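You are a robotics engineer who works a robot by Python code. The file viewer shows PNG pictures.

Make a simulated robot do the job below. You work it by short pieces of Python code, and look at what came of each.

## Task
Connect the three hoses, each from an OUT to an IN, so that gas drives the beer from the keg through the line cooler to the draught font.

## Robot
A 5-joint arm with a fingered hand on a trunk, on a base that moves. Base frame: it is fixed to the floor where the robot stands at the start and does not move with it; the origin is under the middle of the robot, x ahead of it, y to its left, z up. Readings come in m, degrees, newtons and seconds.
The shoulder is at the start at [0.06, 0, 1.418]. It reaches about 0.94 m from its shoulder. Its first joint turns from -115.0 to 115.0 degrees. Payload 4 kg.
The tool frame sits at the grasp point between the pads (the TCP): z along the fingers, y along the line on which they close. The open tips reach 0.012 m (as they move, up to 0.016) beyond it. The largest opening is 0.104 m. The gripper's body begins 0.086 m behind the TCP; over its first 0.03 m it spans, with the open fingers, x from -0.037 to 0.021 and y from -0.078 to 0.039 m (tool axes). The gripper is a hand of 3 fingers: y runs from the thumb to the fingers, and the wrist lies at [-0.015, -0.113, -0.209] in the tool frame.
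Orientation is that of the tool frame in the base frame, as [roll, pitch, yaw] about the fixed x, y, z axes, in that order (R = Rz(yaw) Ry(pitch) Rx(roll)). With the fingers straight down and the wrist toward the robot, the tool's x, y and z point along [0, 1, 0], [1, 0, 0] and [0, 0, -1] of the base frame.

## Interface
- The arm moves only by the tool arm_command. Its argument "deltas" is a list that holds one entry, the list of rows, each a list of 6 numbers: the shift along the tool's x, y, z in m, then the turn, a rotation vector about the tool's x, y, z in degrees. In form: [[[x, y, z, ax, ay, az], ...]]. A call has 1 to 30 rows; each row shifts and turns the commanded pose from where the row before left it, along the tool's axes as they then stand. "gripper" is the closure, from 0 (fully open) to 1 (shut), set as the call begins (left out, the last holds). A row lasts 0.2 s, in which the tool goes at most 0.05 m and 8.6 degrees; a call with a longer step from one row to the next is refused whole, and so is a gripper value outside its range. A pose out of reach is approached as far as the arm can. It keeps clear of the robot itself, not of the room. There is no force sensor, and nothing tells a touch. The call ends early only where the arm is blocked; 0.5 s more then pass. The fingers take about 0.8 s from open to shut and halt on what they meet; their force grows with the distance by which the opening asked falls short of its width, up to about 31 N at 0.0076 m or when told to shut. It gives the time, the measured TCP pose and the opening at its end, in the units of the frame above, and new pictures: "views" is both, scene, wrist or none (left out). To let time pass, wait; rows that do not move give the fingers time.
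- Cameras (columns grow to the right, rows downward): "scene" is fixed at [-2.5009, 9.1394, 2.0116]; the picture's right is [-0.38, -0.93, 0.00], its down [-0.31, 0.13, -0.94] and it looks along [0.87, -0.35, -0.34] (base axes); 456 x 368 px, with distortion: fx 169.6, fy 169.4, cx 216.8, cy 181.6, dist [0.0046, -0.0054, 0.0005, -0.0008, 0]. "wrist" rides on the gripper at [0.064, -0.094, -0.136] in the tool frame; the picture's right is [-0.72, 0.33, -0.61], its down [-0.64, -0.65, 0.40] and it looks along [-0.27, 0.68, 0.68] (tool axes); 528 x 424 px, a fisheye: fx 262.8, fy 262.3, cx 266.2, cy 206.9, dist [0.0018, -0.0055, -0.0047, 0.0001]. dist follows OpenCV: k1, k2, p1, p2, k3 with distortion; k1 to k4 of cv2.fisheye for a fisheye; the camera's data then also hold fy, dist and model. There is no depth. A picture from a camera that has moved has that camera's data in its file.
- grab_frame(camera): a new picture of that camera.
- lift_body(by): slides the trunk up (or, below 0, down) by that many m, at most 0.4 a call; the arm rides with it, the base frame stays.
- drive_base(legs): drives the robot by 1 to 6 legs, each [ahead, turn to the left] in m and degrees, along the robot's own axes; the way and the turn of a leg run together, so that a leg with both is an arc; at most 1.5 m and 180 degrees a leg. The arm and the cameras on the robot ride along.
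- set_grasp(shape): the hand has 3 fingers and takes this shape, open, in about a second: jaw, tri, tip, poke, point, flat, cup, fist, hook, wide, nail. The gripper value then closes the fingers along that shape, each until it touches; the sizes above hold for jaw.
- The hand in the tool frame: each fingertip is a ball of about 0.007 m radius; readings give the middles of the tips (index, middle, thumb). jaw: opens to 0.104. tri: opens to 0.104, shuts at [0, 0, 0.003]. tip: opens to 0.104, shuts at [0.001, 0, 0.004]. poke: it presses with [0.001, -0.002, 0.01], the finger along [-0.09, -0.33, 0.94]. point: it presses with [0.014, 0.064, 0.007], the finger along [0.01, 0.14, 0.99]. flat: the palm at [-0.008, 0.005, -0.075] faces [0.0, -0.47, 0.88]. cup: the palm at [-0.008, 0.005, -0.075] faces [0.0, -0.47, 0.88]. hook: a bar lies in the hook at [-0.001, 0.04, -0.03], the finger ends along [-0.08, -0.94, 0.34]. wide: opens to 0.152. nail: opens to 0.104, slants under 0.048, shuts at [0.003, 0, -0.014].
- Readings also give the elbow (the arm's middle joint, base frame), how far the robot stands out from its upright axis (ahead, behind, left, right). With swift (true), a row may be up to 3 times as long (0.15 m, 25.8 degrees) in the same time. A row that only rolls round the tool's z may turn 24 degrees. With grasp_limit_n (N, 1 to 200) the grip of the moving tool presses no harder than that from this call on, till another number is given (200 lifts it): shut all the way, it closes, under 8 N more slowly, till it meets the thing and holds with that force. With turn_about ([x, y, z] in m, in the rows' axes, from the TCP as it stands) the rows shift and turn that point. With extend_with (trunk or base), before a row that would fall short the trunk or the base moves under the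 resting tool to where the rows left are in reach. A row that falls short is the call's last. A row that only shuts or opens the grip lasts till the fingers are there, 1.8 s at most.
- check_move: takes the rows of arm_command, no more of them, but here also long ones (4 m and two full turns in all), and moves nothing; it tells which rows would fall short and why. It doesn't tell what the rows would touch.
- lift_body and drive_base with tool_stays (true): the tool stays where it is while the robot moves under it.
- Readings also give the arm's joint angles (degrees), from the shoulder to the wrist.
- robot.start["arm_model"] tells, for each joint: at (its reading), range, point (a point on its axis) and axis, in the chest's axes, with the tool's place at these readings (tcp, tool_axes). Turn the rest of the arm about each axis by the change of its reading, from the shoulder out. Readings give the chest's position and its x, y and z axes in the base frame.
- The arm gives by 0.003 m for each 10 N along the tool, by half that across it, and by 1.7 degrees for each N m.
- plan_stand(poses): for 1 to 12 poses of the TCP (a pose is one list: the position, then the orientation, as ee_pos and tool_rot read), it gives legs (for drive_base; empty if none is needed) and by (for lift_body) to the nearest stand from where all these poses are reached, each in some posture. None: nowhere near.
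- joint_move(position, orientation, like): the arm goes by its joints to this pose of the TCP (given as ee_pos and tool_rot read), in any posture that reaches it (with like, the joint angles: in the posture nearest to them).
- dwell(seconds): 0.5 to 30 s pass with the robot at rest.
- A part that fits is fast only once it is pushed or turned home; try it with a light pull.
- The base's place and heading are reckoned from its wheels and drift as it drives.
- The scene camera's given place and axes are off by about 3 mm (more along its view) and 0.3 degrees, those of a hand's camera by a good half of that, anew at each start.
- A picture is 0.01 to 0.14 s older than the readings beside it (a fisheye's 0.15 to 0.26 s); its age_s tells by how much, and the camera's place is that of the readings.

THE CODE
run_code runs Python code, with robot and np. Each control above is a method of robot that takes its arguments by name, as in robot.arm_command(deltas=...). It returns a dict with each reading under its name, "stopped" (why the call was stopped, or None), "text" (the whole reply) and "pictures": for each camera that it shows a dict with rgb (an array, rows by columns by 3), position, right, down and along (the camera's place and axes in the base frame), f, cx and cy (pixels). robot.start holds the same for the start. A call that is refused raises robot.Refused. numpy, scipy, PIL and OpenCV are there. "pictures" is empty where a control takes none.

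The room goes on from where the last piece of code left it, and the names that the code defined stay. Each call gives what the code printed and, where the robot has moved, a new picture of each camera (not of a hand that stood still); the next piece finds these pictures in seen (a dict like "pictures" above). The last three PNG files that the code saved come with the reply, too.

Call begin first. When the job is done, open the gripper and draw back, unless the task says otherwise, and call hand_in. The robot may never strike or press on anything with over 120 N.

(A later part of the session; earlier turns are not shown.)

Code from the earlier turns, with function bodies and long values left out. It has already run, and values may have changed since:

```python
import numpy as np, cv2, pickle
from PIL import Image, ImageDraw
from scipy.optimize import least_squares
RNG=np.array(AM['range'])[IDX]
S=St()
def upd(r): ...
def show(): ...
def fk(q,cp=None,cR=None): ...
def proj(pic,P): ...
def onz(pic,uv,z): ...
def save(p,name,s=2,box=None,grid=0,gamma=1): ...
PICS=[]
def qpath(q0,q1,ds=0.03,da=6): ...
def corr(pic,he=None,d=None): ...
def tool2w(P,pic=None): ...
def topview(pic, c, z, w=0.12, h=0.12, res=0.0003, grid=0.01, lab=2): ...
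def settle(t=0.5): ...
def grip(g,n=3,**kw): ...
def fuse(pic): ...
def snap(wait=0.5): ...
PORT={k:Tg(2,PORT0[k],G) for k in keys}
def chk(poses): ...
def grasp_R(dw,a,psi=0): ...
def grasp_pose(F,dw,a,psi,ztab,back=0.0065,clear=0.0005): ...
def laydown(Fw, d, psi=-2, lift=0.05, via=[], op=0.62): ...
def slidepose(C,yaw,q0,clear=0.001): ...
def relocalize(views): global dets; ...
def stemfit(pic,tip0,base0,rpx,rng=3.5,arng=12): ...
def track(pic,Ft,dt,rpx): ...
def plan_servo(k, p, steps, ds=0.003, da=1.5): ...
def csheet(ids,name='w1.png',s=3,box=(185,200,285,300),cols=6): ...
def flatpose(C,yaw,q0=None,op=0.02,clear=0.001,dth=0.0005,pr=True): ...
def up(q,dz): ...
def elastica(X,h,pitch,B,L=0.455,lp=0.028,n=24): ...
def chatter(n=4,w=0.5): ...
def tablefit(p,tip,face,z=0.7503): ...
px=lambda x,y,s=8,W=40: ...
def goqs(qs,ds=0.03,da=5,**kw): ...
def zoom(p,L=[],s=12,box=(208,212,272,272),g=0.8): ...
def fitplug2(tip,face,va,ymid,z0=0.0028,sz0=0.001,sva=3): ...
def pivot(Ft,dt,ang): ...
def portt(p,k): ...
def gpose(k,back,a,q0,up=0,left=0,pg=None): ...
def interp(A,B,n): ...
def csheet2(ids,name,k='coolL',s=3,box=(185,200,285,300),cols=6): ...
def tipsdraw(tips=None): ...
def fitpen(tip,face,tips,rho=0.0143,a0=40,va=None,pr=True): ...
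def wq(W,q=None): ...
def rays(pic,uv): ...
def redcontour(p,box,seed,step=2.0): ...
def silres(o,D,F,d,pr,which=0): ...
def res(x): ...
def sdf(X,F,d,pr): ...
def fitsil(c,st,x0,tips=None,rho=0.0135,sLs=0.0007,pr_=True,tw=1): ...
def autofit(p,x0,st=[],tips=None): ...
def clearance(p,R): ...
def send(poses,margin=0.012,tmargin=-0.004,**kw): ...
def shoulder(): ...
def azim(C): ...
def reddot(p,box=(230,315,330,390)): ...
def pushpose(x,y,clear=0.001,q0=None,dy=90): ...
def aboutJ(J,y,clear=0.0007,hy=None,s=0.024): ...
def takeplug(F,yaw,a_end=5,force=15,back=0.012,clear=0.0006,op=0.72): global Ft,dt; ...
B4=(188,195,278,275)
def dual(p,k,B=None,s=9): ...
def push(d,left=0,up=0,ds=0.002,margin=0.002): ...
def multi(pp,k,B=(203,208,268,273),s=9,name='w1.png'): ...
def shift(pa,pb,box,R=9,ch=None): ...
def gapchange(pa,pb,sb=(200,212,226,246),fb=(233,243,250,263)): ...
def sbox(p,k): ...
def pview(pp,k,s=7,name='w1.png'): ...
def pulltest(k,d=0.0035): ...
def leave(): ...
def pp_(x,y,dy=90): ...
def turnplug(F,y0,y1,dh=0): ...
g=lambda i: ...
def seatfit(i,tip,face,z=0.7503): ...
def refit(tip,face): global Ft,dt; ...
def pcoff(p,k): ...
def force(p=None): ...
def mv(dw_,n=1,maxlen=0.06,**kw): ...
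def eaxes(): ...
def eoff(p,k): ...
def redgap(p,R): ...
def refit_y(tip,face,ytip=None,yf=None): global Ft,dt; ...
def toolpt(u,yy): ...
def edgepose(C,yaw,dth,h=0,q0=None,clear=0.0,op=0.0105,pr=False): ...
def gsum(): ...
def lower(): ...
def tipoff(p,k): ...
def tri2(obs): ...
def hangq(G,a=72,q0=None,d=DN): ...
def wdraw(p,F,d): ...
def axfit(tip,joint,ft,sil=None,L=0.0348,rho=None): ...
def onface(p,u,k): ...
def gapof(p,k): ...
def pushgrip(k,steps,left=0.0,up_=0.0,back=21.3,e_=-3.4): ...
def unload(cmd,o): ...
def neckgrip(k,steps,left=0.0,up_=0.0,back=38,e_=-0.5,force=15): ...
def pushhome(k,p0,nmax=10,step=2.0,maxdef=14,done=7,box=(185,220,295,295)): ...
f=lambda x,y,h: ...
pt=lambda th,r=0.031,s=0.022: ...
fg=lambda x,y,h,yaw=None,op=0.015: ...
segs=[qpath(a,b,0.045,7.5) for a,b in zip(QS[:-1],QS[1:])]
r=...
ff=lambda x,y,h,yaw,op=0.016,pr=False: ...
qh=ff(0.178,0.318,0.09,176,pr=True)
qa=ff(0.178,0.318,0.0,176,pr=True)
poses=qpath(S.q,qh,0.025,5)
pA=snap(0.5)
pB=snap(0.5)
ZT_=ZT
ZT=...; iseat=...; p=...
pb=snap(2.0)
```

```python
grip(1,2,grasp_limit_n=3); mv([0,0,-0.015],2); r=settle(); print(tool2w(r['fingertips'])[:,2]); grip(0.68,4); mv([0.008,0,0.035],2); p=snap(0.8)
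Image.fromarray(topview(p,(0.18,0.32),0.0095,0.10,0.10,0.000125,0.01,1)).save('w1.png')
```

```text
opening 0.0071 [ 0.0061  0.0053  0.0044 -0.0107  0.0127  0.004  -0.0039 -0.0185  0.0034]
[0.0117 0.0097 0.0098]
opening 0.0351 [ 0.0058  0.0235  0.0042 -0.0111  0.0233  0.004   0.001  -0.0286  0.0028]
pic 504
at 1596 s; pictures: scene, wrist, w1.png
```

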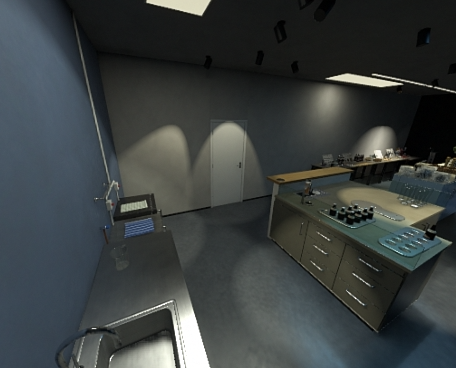

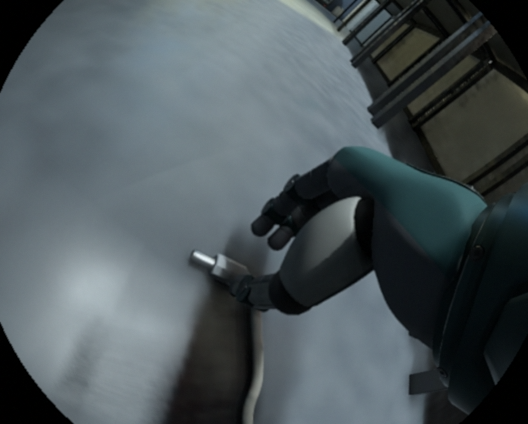

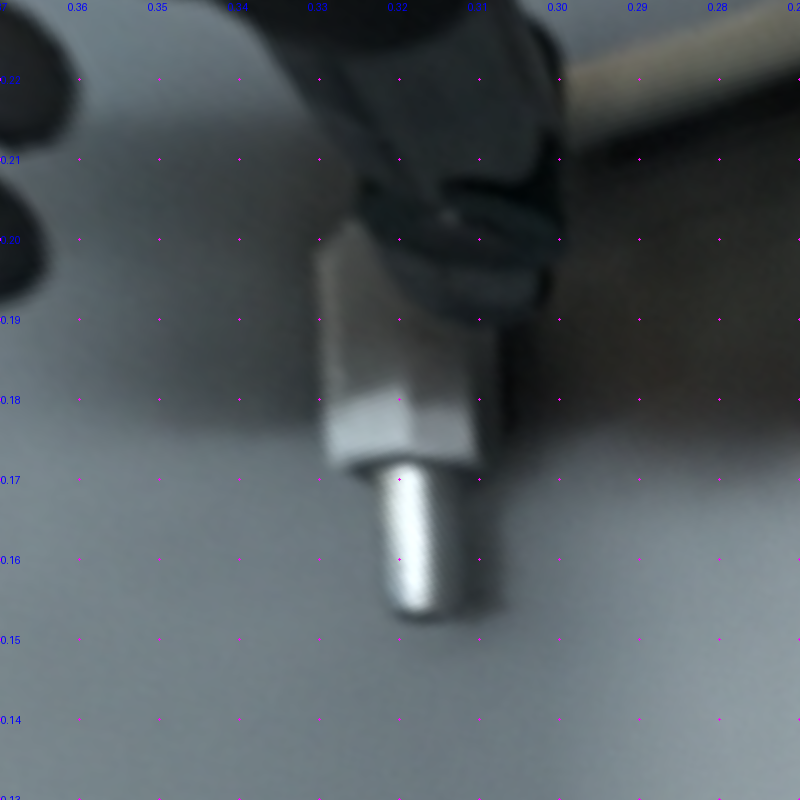

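```python
ZF=0.0022
ff=lambda x,y,h,yaw,op=0.016,pr=False: flatpose((x,y),yaw,S.q,op=op,dth=0.0003,clear=h+ZF-ZT,pr=pr)[0]
C=(0.1838,0.3185); qa=ff(*C,0.004,175.5,pr=True)
goqs([S.q,ff(*C,0.02,175.5),qa],ds=0.008,da=3,gripper=0.72); r=settle(); p=snap(0.5)
z=(p['tp']+np.array(S.r['fingertips'])@p['tR'].T)[:,2]; print(z)
dz=0.0102-min(z[1],z[2]); print(dz); assert -0.006<dz<0.002
mv([0,0,dz],1); p=snap(0.5); print((p['tp']+np.array(S.r['fingertips'])@p['tR'].T)[:,2])
grip(1,6,grasp_limit_n=3); p1=snap(0); print(gsum()); grip(1,4,grasp_limit_n=20); p2=snap(0); iseat=len(PICS)-1; print(gsum()); mv([0,0,0.02],2); p3=snap(0.5); print(gsum(),np.array(S.r['fingertips']).ravel())
Image.fromarray(np.hstack([zoom(x,[],6,B4,0.6) for x in (p1,p2,p3)])).save('w1.png')
```

```text
[-89.4 102.   80.3 -41.4   3.8] a 2.4 cost 0.0 tips z [-0.7279 -0.7288 -0.7285]
  err mm [ 0.4 -1.3  1.1] deg [ 0.14  0.17 -0.29]
pic 505
[0.0153 0.0162 0.0147]
-0.004495409683332754
pic 506
[0.0099 0.0109 0.0093]
opening 0.0146 [ 0.0074  0.012   0.0046 -0.0109  0.0148  0.0033  0.0003 -0.0167  0.0033]
pic 507
(np.float64(30.1), np.float64(-1.6))
opening 0.0122 [ 0.0042  0.0108  0.0046 -0.011   0.014   0.0024  0.0012 -0.0147  0.0032]
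pic 508
(np.float64(27.1), np.float64(-1.1))
pic 509
(np.float64(27.6), np.float64(-1.3)) [ 0.0049  0.0111  0.0035 -0.011   0.014   0.0024 -0.0002 -0.0151  0.002 ]
at 1605 s; pictures: scene, wrist, w1.png
```

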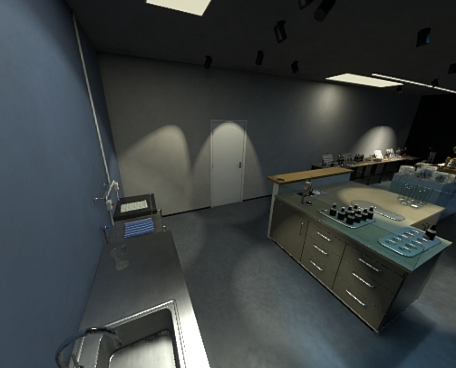

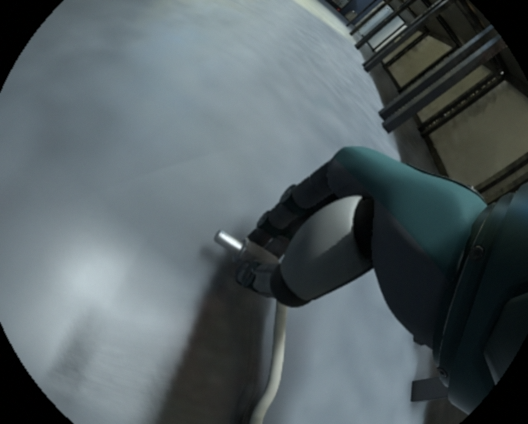

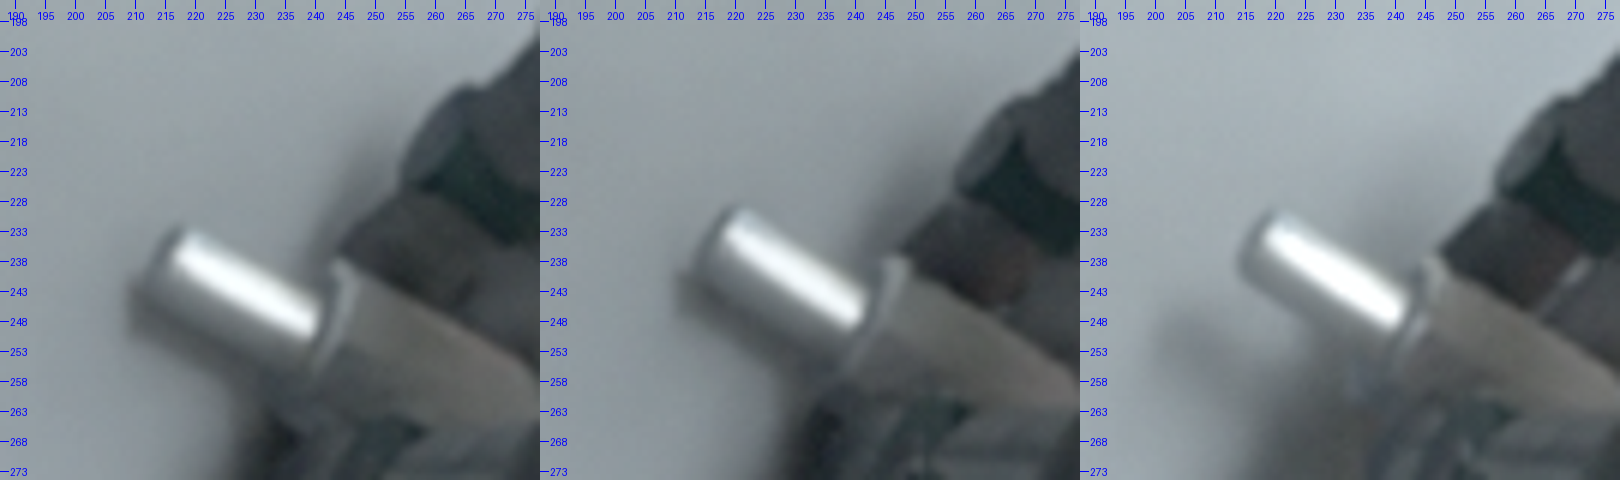

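```python
SUM0=S.q[1]+S.q[2]+S.q[3]; Q50=S.q[4]; print(SUM0,Q50)
def ikq(pos,phi,q5=None,q0=None):
    q5=Q50 if q5 is None else q5; q0=S.q if q0 is None else q0
    mk=lambda x: np.array([x[0],x[1],x[2],SUM0-phi-x[1]-x[2],q5])
    s=least_squares(lambda x:(fk(mk(x))[0]-np.array(pos))*100,q0[:3]); q=mk(s.x); assert s.cost<1e-3 and (q>RNG[:,0]).all() and (q<RNG[:,1]).all(),(q,s.cost); return q
QS=[S.q]
for pos,phi in [((0.20,0.335,0.10),20),((0.24,0.35,0.19),45),((0.28,0.36,0.30),65),((0.30,0.36,0.42),78),((0.30,0.36,0.55),85)]: QS.append(ikq(pos,phi,q0=QS[-1]))
print(np.round(QS,1))
segs=[qpath(a,b,0.025,5) for a,b in zip(QS[:-1],QS[1:])]; print([len(s_) for s_ in segs]); chk(sum(segs,[]))
print(fk(QS[-1])[1].round(2))
```

```text
140.79999999999998 4.0
Traceback (most recent call last):
  File "code307", line 7, in <module>
    for pos,phi in [((0.20,0.335,0.10),20),((0.24,0.35,0.19),45),((0.28,0.36,0.30),65),((0.30,0.36,0.42),78),((0.30,0.36,0.55),85)]: QS.append(ikq(pos,phi,q0=QS[-1]))
                                                                                                                                               ~~~^^^^^^^^^^^^^^^^^^^
  File "code307", line 5, in ikq
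    s=least_squares(lambda x:(fk(mk(x))[0]-np.array(pos))*100,q0[:3]); q=mk(s.x); assert s.cost<1e-3 and (q>RNG[:,0]).all() and (q<RNG[:,1]).all(),(q,s.cost); return q
                                                                                         ^^^^^^^^^^^^^^^^^^^^^^^^^^^^^^^^^^^^^^^^^^^^^^^^^^^^^^^^^
AssertionError: (array([ -78.6875,   93.2885,  101.5641, -119.0527,    4.    ]), np.float64(1.0744006745490631e-16))
at 1605 s; pictures: none, as the robot has not moved
```

```python
QS=[S.q]
for pos,phi in [((0.20,0.34,0.10),15),((0.24,0.37,0.19),35),((0.27,0.39,0.30),53),((0.29,0.40,0.42),69),((0.29,0.40,0.55),83)]: QS.append(ikq(pos,phi,q0=QS[-1]))
print(np.round(QS,1))
segs=[qpath(a,b,0.025,5) for a,b in zip(QS[:-1],QS[1:])]; print([len(s_) for s_ in segs]); chk(sum(segs,[]))
print(fk(QS[-1])[1].round(2))
```

```text
Traceback (most recent call last):
  File "code308", line 2, in <module>
    for pos,phi in [((0.20,0.34,0.10),15),((0.24,0.37,0.19),35),((0.27,0.39,0.30),53),((0.29,0.40,0.42),69),((0.29,0.40,0.55),83)]: QS.append(ikq(pos,phi,q0=QS[-1]))
                                                                                                                                              ~~~^^^^^^^^^^^^^^^^^^^
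  File "code307", line 5, in ikq
    s=least_squares(lambda x:(fk(mk(x))[0]-np.array(pos))*100,q0[:3]); q=mk(s.x); assert s.cost<1e-3 and (q>RNG[:,0]).all() and (q<RNG[:,1]).all(),(q,s.cost); return q
                                                                                         ^^^^^^^^^^^^^^^^^^^^^^^^^^^^^^^^^^^^^^^^^^^^^^^^^^^^^^^^^
AssertionError: (array([ -78.5443,   75.1551,  112.8434, -116.1984,    4.    ]), np.float64(3.0814879110195774e-29))
at 1605 s; pictures: none, as the robot has not moved
```

```python
for pos in [(0.20,0.34,0.10),(0.24,0.37,0.19),(0.27,0.41,0.30),(0.29,0.44,0.42),(0.29,0.44,0.55),(0.29,0.42,0.68),(0.29,0.38,0.78)]:
    best=None
    for phi in range(10,91,5):
        try:
            q=ikq(pos,phi)
            if q[3]>-108: best=(phi,q.round(1))
        except AssertionError: pass
    print(pos,best)
```

```text
(0.2, 0.34, 0.1) (70, array([ -87.4,  138.2,   38.3, -105.7,    4. ]))
(0.24, 0.37, 0.19) (55, array([ -83.2,  104.8,   86.6, -105.5,    4. ]))
(0.27, 0.41, 0.3) (60, array([ -80.7,   89.1,   98.8, -107.1,    4. ]))
(0.29, 0.44, 0.42) (65, array([ -79.4,   72.5,  109.1, -105.8,    4. ]))
(0.29, 0.44, 0.55) (70, array([ -79.4,   53.8,  121. , -104. ,    4. ]))
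(0.29, 0.42, 0.68) (80, array([ -79. ,   37.6,  128.7, -105.5,    4. ]))
(0.29, 0.38, 0.78) (85, array([ -78.1,   20.7,  136.7, -101.6,    4. ]))
at 1605 s; pictures: none, as the robot has not moved
```

```python
QS=[S.q]
for pos,phi in [((0.20,0.34,0.10),20),((0.24,0.37,0.19),42),((0.27,0.41,0.30),56),((0.29,0.44,0.42),64),((0.29,0.44,0.55),70),((0.29,0.42,0.68),79),((0.29,0.38,0.78),85)]: QS.append(ikq(pos,phi,q0=QS[-1]))
segs=[qpath(a,b,0.03,5) for a,b in zip(QS[:-1],QS[1:])]; print([len(s_) for s_ in segs])
if chk(sum(segs[:4],[])):
    send(sum(segs[:4],[])); p4=snap(0); print(gsum(),np.array(S.r['fingertips']).ravel())
    Image.fromarray(np.hstack([zoom(x,[],8,B4,0.6) for x in (p3,p4)])).save('w1.png')
```

```text
[5, 5, 5, 5, 5, 5, 4]
would fall short: row 4, 5, 6, 7, 8, 9, 10 (row 4: the arm would meet the robot's body; short by 0.013 m and 4.0 degrees; another posture of the arm reaches the last pose; with extend_with the robot looks for a place from which the rows are in reach)
at 1605 s; pictures: scene, wrist
```

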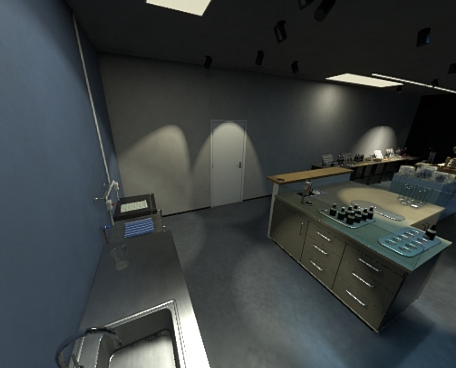

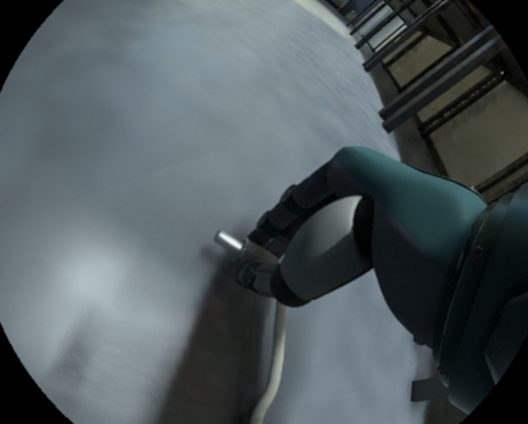

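```python
QS=[S.q]
for pos,phi in [((0.20,0.35,0.11),8),((0.24,0.39,0.21),27),((0.27,0.43,0.32),48),((0.29,0.44,0.43),62),((0.29,0.44,0.55),70),((0.29,0.42,0.68),79),((0.29,0.38,0.78),85)]: QS.append(ikq(pos,phi,q0=QS[-1]))
segs=[qpath(a,b,0.03,5) for a,b in zip(QS[:-1],QS[1:])]; print([len(s_) for s_ in segs])
if chk(sum(segs[:4],[])):
    send(sum(segs[:4],[])); p4=snap(0); print(gsum(),np.array(S.r['fingertips']).ravel())
    Image.fromarray(np.hstack([zoom(x,[],8,B4,0.6) for x in (p3,p4)])).save('w1.png')
```

```text
[3, 4, 5, 4, 5, 5, 4]
every row is in reach
  err mm [-1.1  1.1 -0.3] deg [-0.07  0.19  0.27]
pic 510
(np.float64(27.5), np.float64(-1.6)) [ 0.0049  0.0111  0.0035 -0.012   0.0133  0.0029 -0.0004 -0.0153  0.0017]
at 1609 s; pictures: scene, wrist, w1.png
```

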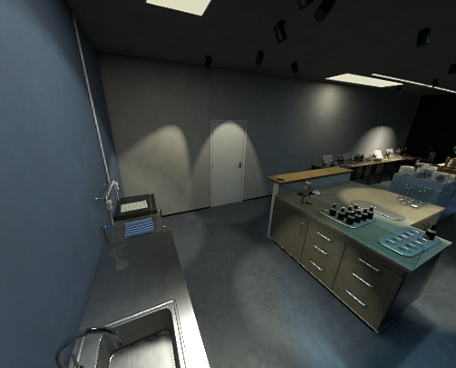

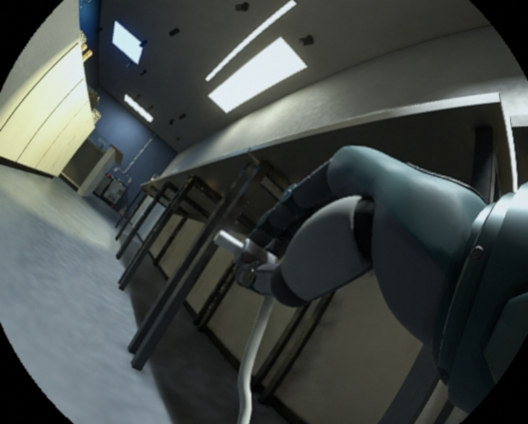

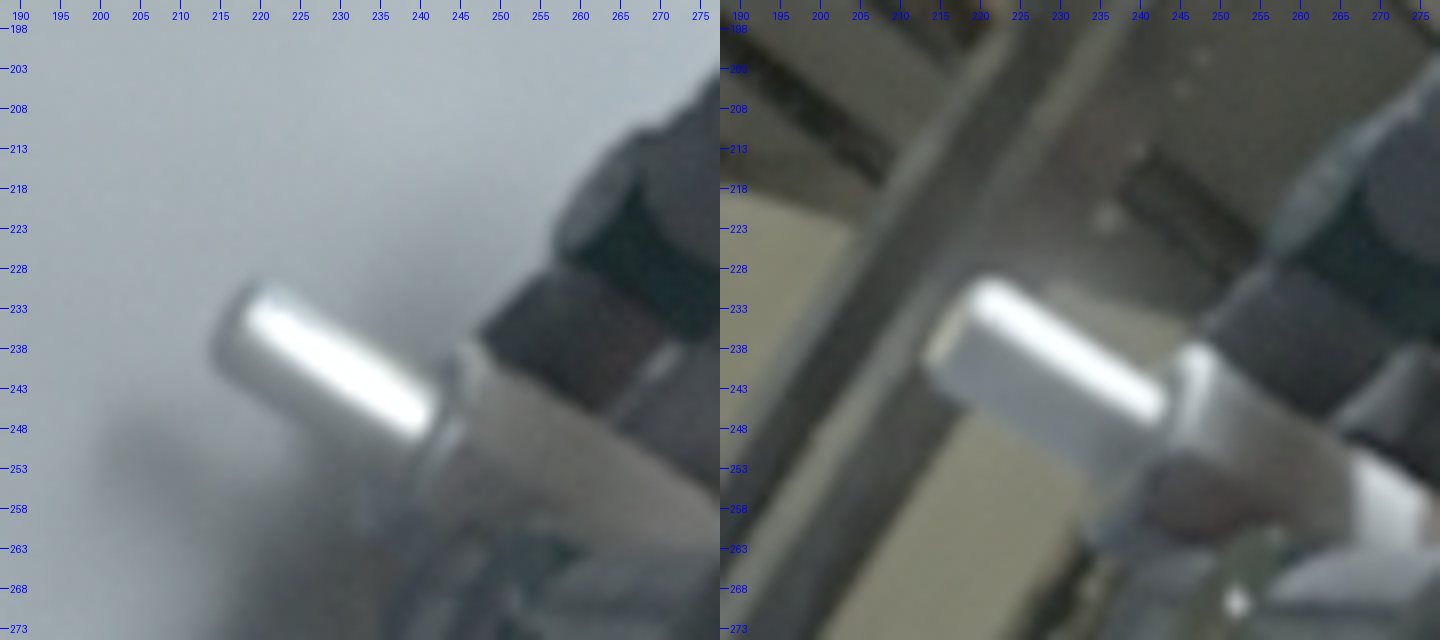

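```python
poses=sum([qpath(a,b,0.03,5) for a,b in zip([S.q]+QS[5:-1],QS[5:])],[])
if chk(poses):
    send(poses); p5=snap(0); print(gsum())
    if gsum()[0]>22:
        r=upd(robot.lift_body(by=0.4)); print(r['stopped'],gsum())
        if gsum()[0]>22 and r['stopped'] is None:
            r=upd(robot.lift_body(by=0.33)); print(r['stopped'],S.cp,S.p,gsum())
    p6=snap(0); Image.fromarray(np.hstack([zoom(x,[],8,B4,0.6) for x in (p5,p6)])).save('w1.png')
```

```text
every row is in reach
  err mm [ 0.  -0.1  2.4] deg [ 0.16 -0.04 -0.06]
pic 511
(np.float64(27.8), np.float64(-1.4))
None (np.float64(27.4), np.float64(-1.8))
None [ 0.1276 -0.1501  1.4111] [0.2905 0.3808 1.51  ] (np.float64(27.9), np.float64(-1.5))
pic 512
at 1623 s; pictures: scene, wrist, w1.png
```

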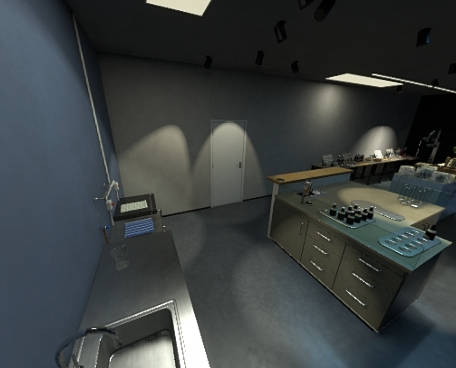

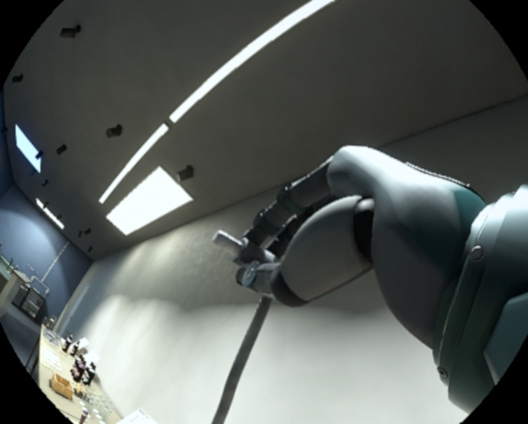

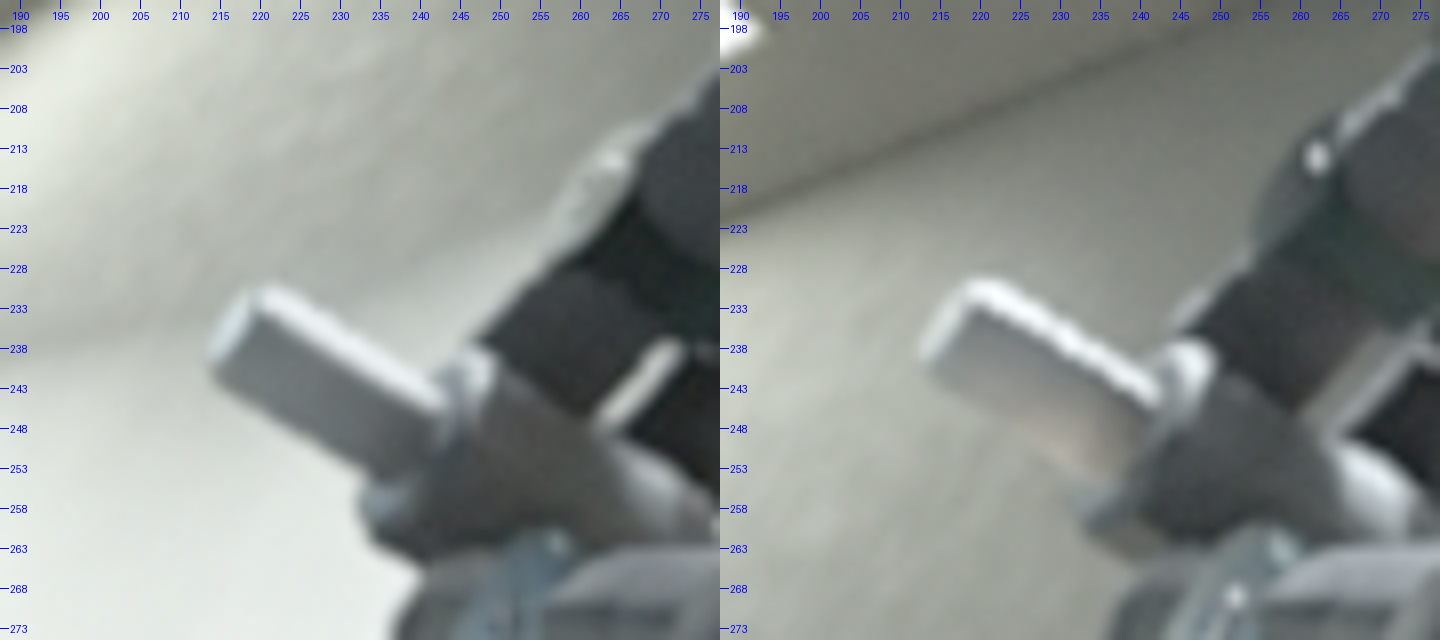

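```python
QS=[S.q]
for pos in [(0.33,0.32,1.51),(0.45,0.26,1.51),(0.55,0.19,1.51)]: QS.append(ikq(pos,85,q0=QS[-1]))
print(np.round(QS,1))
poses=sum([qpath(a,b,0.02,3) for a,b in zip(QS[:-1],QS[1:])],[]); print(len(poses))
if chk(poses):
    send(poses); upd(robot.dwell(seconds=1.0)); r=upd(robot.lift_body(by=-0.10)); print(r['stopped'],S.cp,S.p,gsum()); p7=snap(0)
    Image.fromarray(np.hstack([zoom(x,[],8,B4,0.6) for x in (p6,p7)])).save('w1.png')
QS=[S.q]
for pos,phi,q5 in [((0.595,0.06,1.335),84,4),((0.66,-0.10,1.23),72,7),((0.713,-0.225,1.085),55,11),((0.74,-0.29,0.93),30,14),((0.752,-0.31,0.80),4,14)]: QS.append(ikq(pos,phi,q5,q0=QS[-1]))
print(np.round(QS,1)); segs=[qpath(a,b,0.025,4) for a,b in zip(QS[:-1],QS[1:])]; print([len(s_) for s_ in segs],[np.round(np.array([clearance(*P_) for P_ in s_]).min(0),3) for s_ in segs]); chk(sum(segs,[]))
```

```text
[[ -78.1   20.3  136.5 -101.1    4. ]
 [ -71.9   15.3  145.5 -105.     4. ]
 [ -56.2   14.9  146.3 -105.3    4. ]
 [ -42.    15.9  144.5 -104.5    4. ]]
18
every row is in reach
  err mm [-1.3  0.1  3.1] deg [-0.11  0.11  0.23]
None [ 0.1284 -0.1503  1.3136] [0.5492 0.1896 1.4135] (np.float64(26.8), np.float64(-2.1))
pic 513
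Traceback (most recent call last):
  File "code313", line 9, in <module>
    for pos,phi,q5 in [((0.595,0.06,1.335),84,4),((0.66,-0.10,1.23),72,7),((0.713,-0.225,1.085),55,11),((0.74,-0.29,0.93),30,14),((0.752,-0.31,0.80),4,14)]: QS.append(ikq(pos,phi,q5,q0=QS[-1]))
                                                                                                                                                                       ~~~^^^^^^^^^^^^^^^^^^^^^^
  File "code307", line 5, in ikq
    s=least_squares(lambda x:(fk(mk(x))[0]-np.array(pos))*100,q0[:3]); q=mk(s.x); assert s.cost<1e-3 and (q>RNG[:,0]).all() and (q<RNG[:,1]).all(),(q,s.cost); return q
                                                                                         ^^^^^^^^^^^^^^^^^^^^^^^^^^^^^^^^^^^^^^^^^^^^^^^^^^^^^^^^^
AssertionError: (array([ -26.0328,   29.9179,  149.584 , -122.7019,    4.    ]), np.float64(8.040610718999006e-18))
at 1634 s; pictures: scene, wrist, w1.png
```

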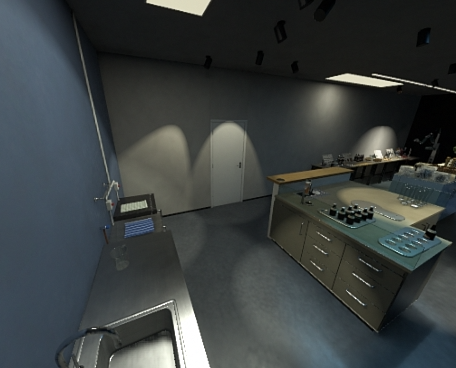

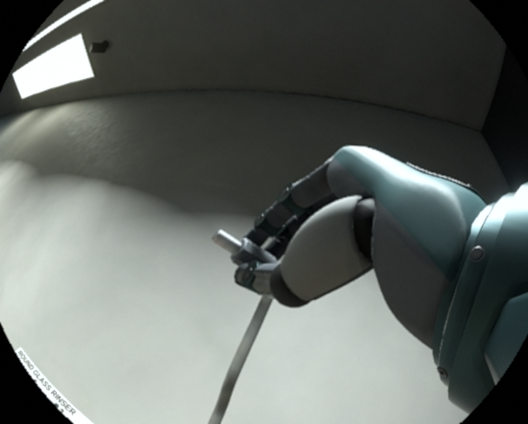

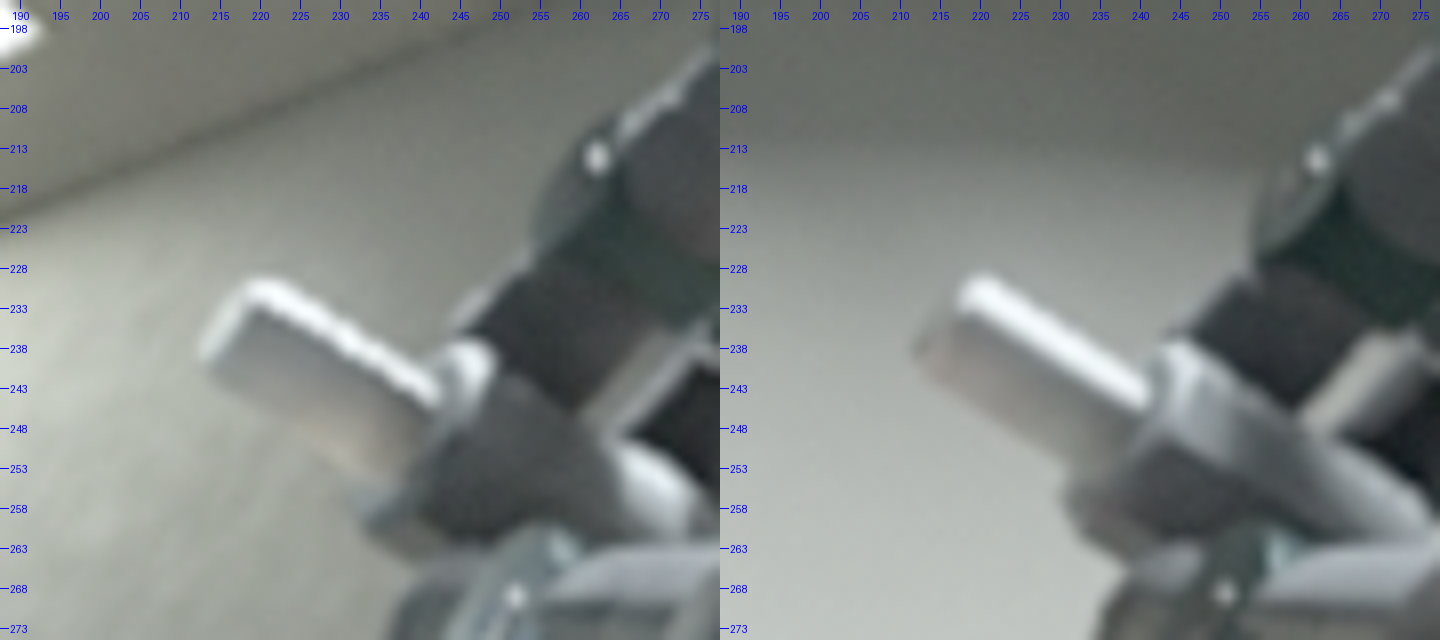

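```python
def ikq_max(pos,phimax,q5,q0):
    for phi in range(int(phimax),-1,-2):
        try:
            q=ikq(pos,phi,q5,q0)
            if q[3]>-108 and q[2]<145: return q,phi
        except AssertionError: pass
    raise ValueError(pos)
QS=[S.q]
for pos,phi,q5 in [((0.61,0.06,1.335),84,4),((0.675,-0.10,1.23),72,7),((0.72,-0.225,1.085),55,11),((0.742,-0.29,0.93),30,14),((0.752,-0.31,0.80),2,14)]:
    q,ph=ikq_max(pos,phi,q5,QS[-1]); QS.append(q); print(ph,q.round(1))
segs=[qpath(a,b,0.03,4.5) for a,b in zip(QS[:-1],QS[1:])]; print([len(s_) for s_ in segs],[np.round(np.array([clearance(*P_) for P_ in s_]).min(0),3) for s_ in segs])
if chk(sum(segs,[])):
    send(sum(segs,[])); p8=snap(0.5); print(gsum(),np.array(S.r['fingertips']).ravel())
    Image.fromarray(np.hstack([zoom(x,[],8,B4,0.6) for x in (p7,p8)])).save('w1.png')
```

```text
34 [-25.3 -10.7 144.5 -26.9   4. ]
30 [ -4.5   8.4 144.6 -42.2   7. ]
55 [   9.4   59.1  128.7 -102.    11. ]
30 [ 15.6  69.5 111.7 -70.3  14. ]
2 [ 17.2  80.   87.6 -28.8  14. ]
[12, 7, 8, 6, 7] [array([0.263, 0.573]), array([0.188, 0.469]), array([0.143, 0.321]), array([0.118, 0.169]), array([0.091, 0.047])]
every row is in reach
  err mm [ 0.6 -0.5  1.3] deg [-0.21 -0.07  0.11]
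pic 514
(np.float64(27.0), np.float64(-1.1)) [ 0.0068  0.0106  0.0046 -0.0111  0.0141  0.0036 -0.0015 -0.0146  0.0017]
at 1648 s; pictures: scene, wrist, w1.png
```

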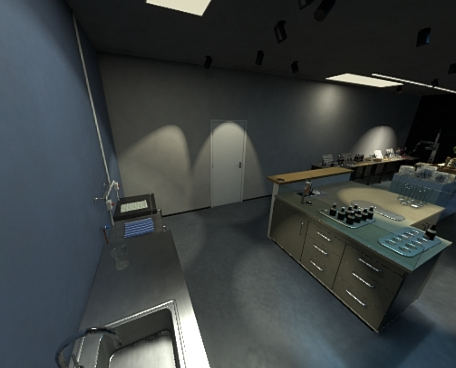

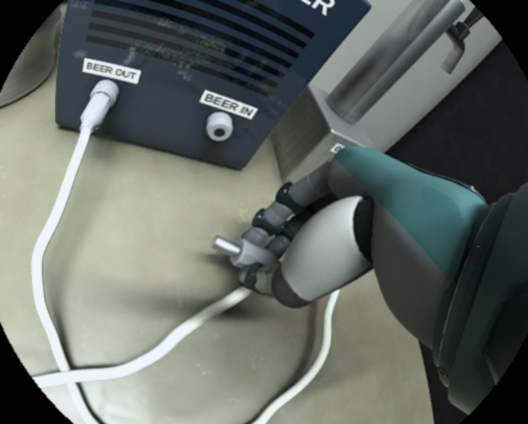

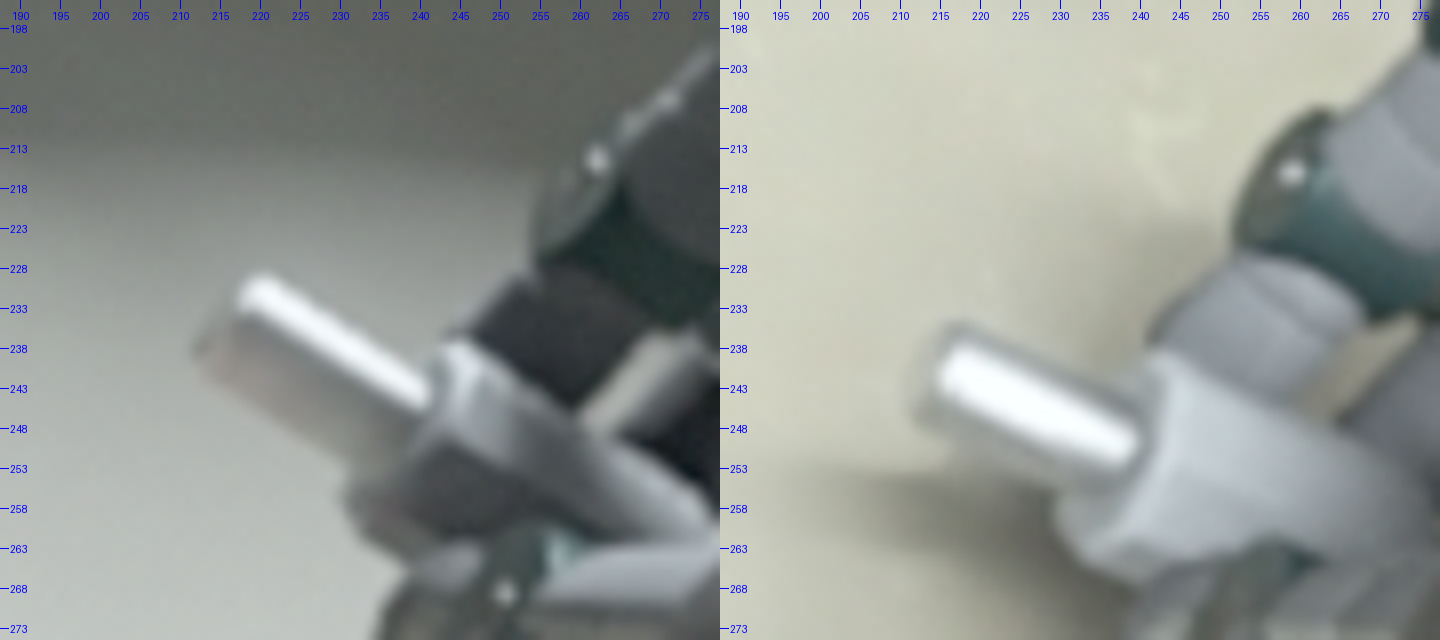

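```python
for u,z in [((245,292),0.79),((205,315),0.78),((170,345),0.77),((130,370),0.765),((70,377),0.76)]: print(onz(p8,np.array(u,float),z).round(3))
print(S.p,S.R[:,0],azim(S.p)); print('J',S.p+S.R@[-0.024,0.004,0.0])
print(proj(p8,PORT['coolR']))
Image.fromarray(topview(p8,(0.74,-0.28),0.765,0.36,0.30,0.0004,0.01,2)).save('w1.png')
```

```text
[ 0.732 -0.305  0.79 ]
[ 0.717 -0.28   0.78 ]
[ 0.698 -0.259  0.77 ]
[ 0.681 -0.233  0.765]
[ 0.671 -0.194  0.76 ]
[ 0.7538 -0.3112  0.8012] [0.4713 0.868  0.1564] -15.790318869584192
J [ 0.746  -0.334   0.7977]
[218.0709 132.6554]
at 1648 s; pictures: w1.png
```

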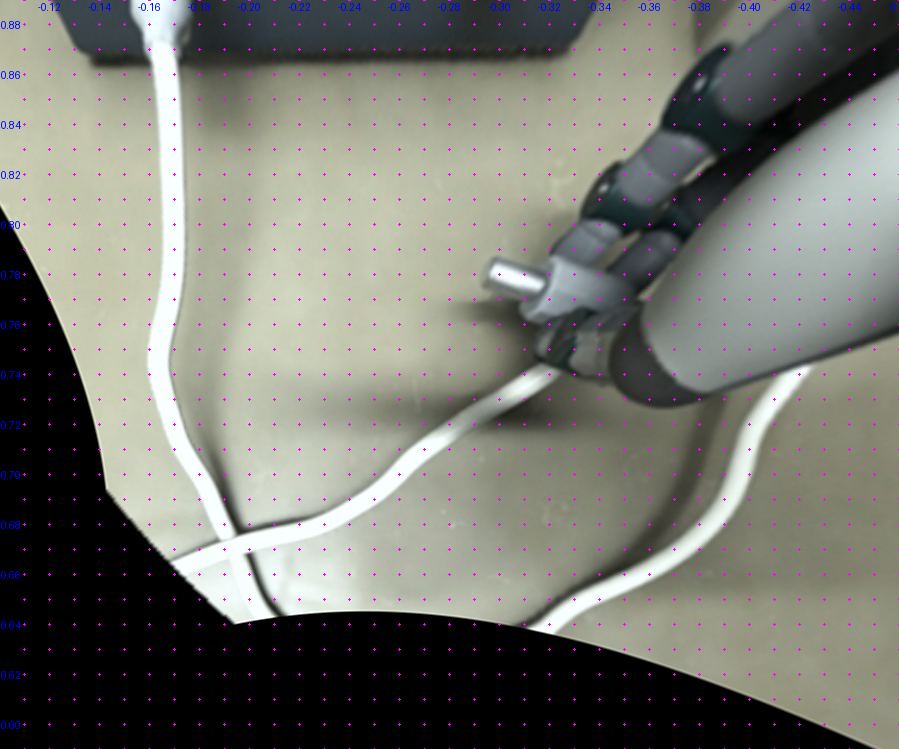

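```python
C=np.array([0.795,-0.355]); print(azim(C)); yaw=azim(C)+88.7-10.5/0.75
qa,Pa,Ra=flatpose(C,yaw,S.q,dth=0.0005,op=0.014,clear=0.001)
poses=qpath(S.q,up(qa,0.025),0.012,3)+qpath(up(qa,0.025),qa,0.008,3); print(np.array([clearance(*P_) for P_ in poses]).min(0))
if chk(poses):
    send(poses); r=settle(); print(tool2w(r['fingertips'])[:,2]); p1=snap(0); grip(0.77,4); p2=snap(0.8)
    Image.fromarray(np.hstack([topview(x,(0.795,-0.35),0.7503,0.10,0.10,0.000125,0.01,1) for x in (p1,p2)])).save('w1.png')
```

```text
-18.5618478835049
[ 19.9  92.   67.  -22.2  16.5] a 11.2 cost 0.0 tips z [0.0115 0.008  0.0085]
[0.0501 0.0012]
every row is in reach
  err mm [-0.3 -0.3 -0.4] deg [-0.01 -0.03 -0.21]
[0.753  0.7487 0.7509]
pic 515
opening 0.0239 [ 0.0067  0.0193  0.0046 -0.011   0.0193  0.0033  0.0003 -0.0198  0.003 ]
pic 516
at 1655 s; pictures: scene, wrist, w1.png
```

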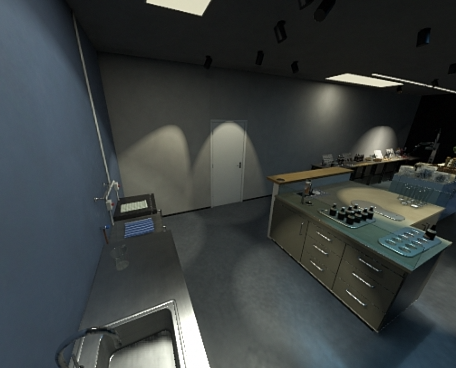

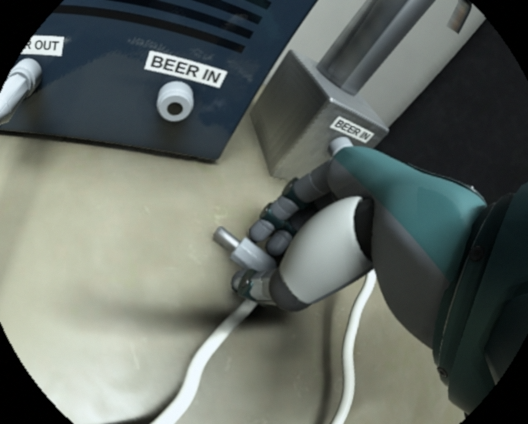

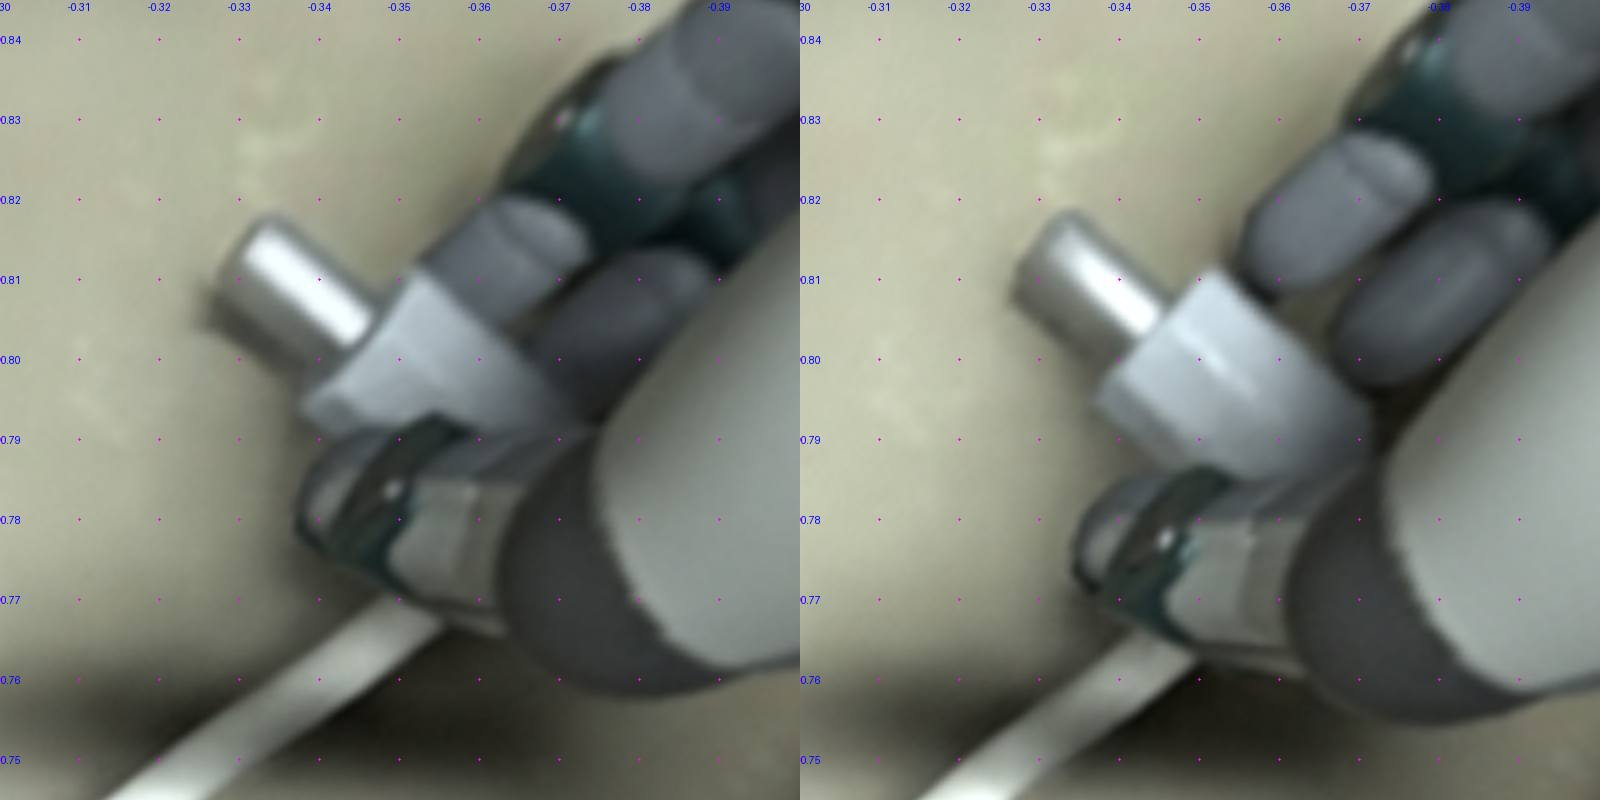

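```python
import inspect
K='coolR'
import types,dis
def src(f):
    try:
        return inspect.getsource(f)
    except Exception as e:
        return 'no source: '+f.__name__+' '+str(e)
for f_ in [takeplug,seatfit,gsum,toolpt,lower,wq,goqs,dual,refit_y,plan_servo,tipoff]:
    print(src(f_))
```

```text
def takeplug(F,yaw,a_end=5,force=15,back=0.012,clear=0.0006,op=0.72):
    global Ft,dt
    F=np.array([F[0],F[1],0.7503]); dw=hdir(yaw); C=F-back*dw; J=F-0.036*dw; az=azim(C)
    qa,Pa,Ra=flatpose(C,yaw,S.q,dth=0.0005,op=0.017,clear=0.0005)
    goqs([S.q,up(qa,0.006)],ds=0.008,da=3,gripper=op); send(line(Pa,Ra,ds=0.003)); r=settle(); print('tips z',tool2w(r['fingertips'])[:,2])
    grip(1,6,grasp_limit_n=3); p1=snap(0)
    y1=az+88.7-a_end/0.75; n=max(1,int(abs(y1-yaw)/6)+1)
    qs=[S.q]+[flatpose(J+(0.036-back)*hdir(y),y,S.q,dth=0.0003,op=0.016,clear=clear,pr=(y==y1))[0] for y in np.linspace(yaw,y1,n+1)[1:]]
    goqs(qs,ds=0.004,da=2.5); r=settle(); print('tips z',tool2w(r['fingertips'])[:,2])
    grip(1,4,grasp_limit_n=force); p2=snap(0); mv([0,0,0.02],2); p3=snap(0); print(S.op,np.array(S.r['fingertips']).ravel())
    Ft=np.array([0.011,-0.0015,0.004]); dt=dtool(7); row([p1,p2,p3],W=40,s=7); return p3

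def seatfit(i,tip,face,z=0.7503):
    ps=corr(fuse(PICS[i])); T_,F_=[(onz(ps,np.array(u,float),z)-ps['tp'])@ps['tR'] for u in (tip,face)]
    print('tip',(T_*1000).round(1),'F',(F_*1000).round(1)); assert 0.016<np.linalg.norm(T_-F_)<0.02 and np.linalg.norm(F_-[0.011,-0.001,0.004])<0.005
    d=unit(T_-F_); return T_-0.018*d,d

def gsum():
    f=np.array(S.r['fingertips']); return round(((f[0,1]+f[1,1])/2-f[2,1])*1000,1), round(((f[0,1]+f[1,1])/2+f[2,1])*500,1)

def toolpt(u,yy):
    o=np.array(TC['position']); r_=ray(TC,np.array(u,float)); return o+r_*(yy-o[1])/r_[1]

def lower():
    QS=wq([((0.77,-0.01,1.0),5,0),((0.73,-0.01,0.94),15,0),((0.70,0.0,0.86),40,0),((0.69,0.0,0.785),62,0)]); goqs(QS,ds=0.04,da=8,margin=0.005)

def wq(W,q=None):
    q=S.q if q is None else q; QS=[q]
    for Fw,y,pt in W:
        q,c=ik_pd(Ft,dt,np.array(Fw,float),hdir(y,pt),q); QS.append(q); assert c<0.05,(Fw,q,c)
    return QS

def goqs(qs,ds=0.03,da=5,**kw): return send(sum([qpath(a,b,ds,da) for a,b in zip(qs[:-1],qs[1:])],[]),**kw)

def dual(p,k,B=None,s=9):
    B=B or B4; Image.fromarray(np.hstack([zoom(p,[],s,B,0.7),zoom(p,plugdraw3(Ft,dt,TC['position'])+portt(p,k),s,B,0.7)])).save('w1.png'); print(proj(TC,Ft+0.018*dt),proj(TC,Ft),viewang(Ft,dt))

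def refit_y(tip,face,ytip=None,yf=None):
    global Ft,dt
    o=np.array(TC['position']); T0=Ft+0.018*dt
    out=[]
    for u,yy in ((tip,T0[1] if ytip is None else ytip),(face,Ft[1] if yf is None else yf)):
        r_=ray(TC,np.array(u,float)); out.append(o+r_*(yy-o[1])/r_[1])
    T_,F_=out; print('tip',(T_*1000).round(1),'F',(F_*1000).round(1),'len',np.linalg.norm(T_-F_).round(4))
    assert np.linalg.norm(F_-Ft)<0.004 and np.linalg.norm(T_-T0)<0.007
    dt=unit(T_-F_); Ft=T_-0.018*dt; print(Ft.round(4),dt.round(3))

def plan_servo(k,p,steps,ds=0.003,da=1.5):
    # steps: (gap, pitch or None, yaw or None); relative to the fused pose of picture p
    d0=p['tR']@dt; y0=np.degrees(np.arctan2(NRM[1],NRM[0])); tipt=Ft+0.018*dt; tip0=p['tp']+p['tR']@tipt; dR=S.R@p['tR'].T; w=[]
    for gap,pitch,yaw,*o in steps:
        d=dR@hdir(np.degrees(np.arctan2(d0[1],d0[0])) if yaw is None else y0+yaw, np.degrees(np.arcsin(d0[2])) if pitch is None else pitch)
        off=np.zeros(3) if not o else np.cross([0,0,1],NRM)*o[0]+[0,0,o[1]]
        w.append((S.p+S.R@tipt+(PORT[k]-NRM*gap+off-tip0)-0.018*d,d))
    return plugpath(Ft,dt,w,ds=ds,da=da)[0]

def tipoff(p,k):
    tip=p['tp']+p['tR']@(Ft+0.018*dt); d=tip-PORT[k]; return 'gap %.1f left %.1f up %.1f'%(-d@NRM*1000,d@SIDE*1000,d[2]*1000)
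at 1655 s; pictures: none, as the robot has not moved
```

```python
p=snap(0.5)
show()
save(p,'w1.png',s=2)
zoom(p,[])
print([k for k in S.__dict__] if hasattr(S,'__dict__') else S)
```

```text
pic 517
t 1655.0 p [ 0.7949 -0.3546  0.7542] rpy [175.0, -11.2, 56.9] q [ 20.   92.1  67.1 -22.6  16.6] op 0.0239 base [ 0.1289 -0.1491 -0.8   ] chest [ 0.1284 -0.1505  1.3136]
['r', 'p', 'R', 'q', 'cp', 'cR', 'base', 'op']
at 1655 s; pictures: scene, wrist, w1.png
```

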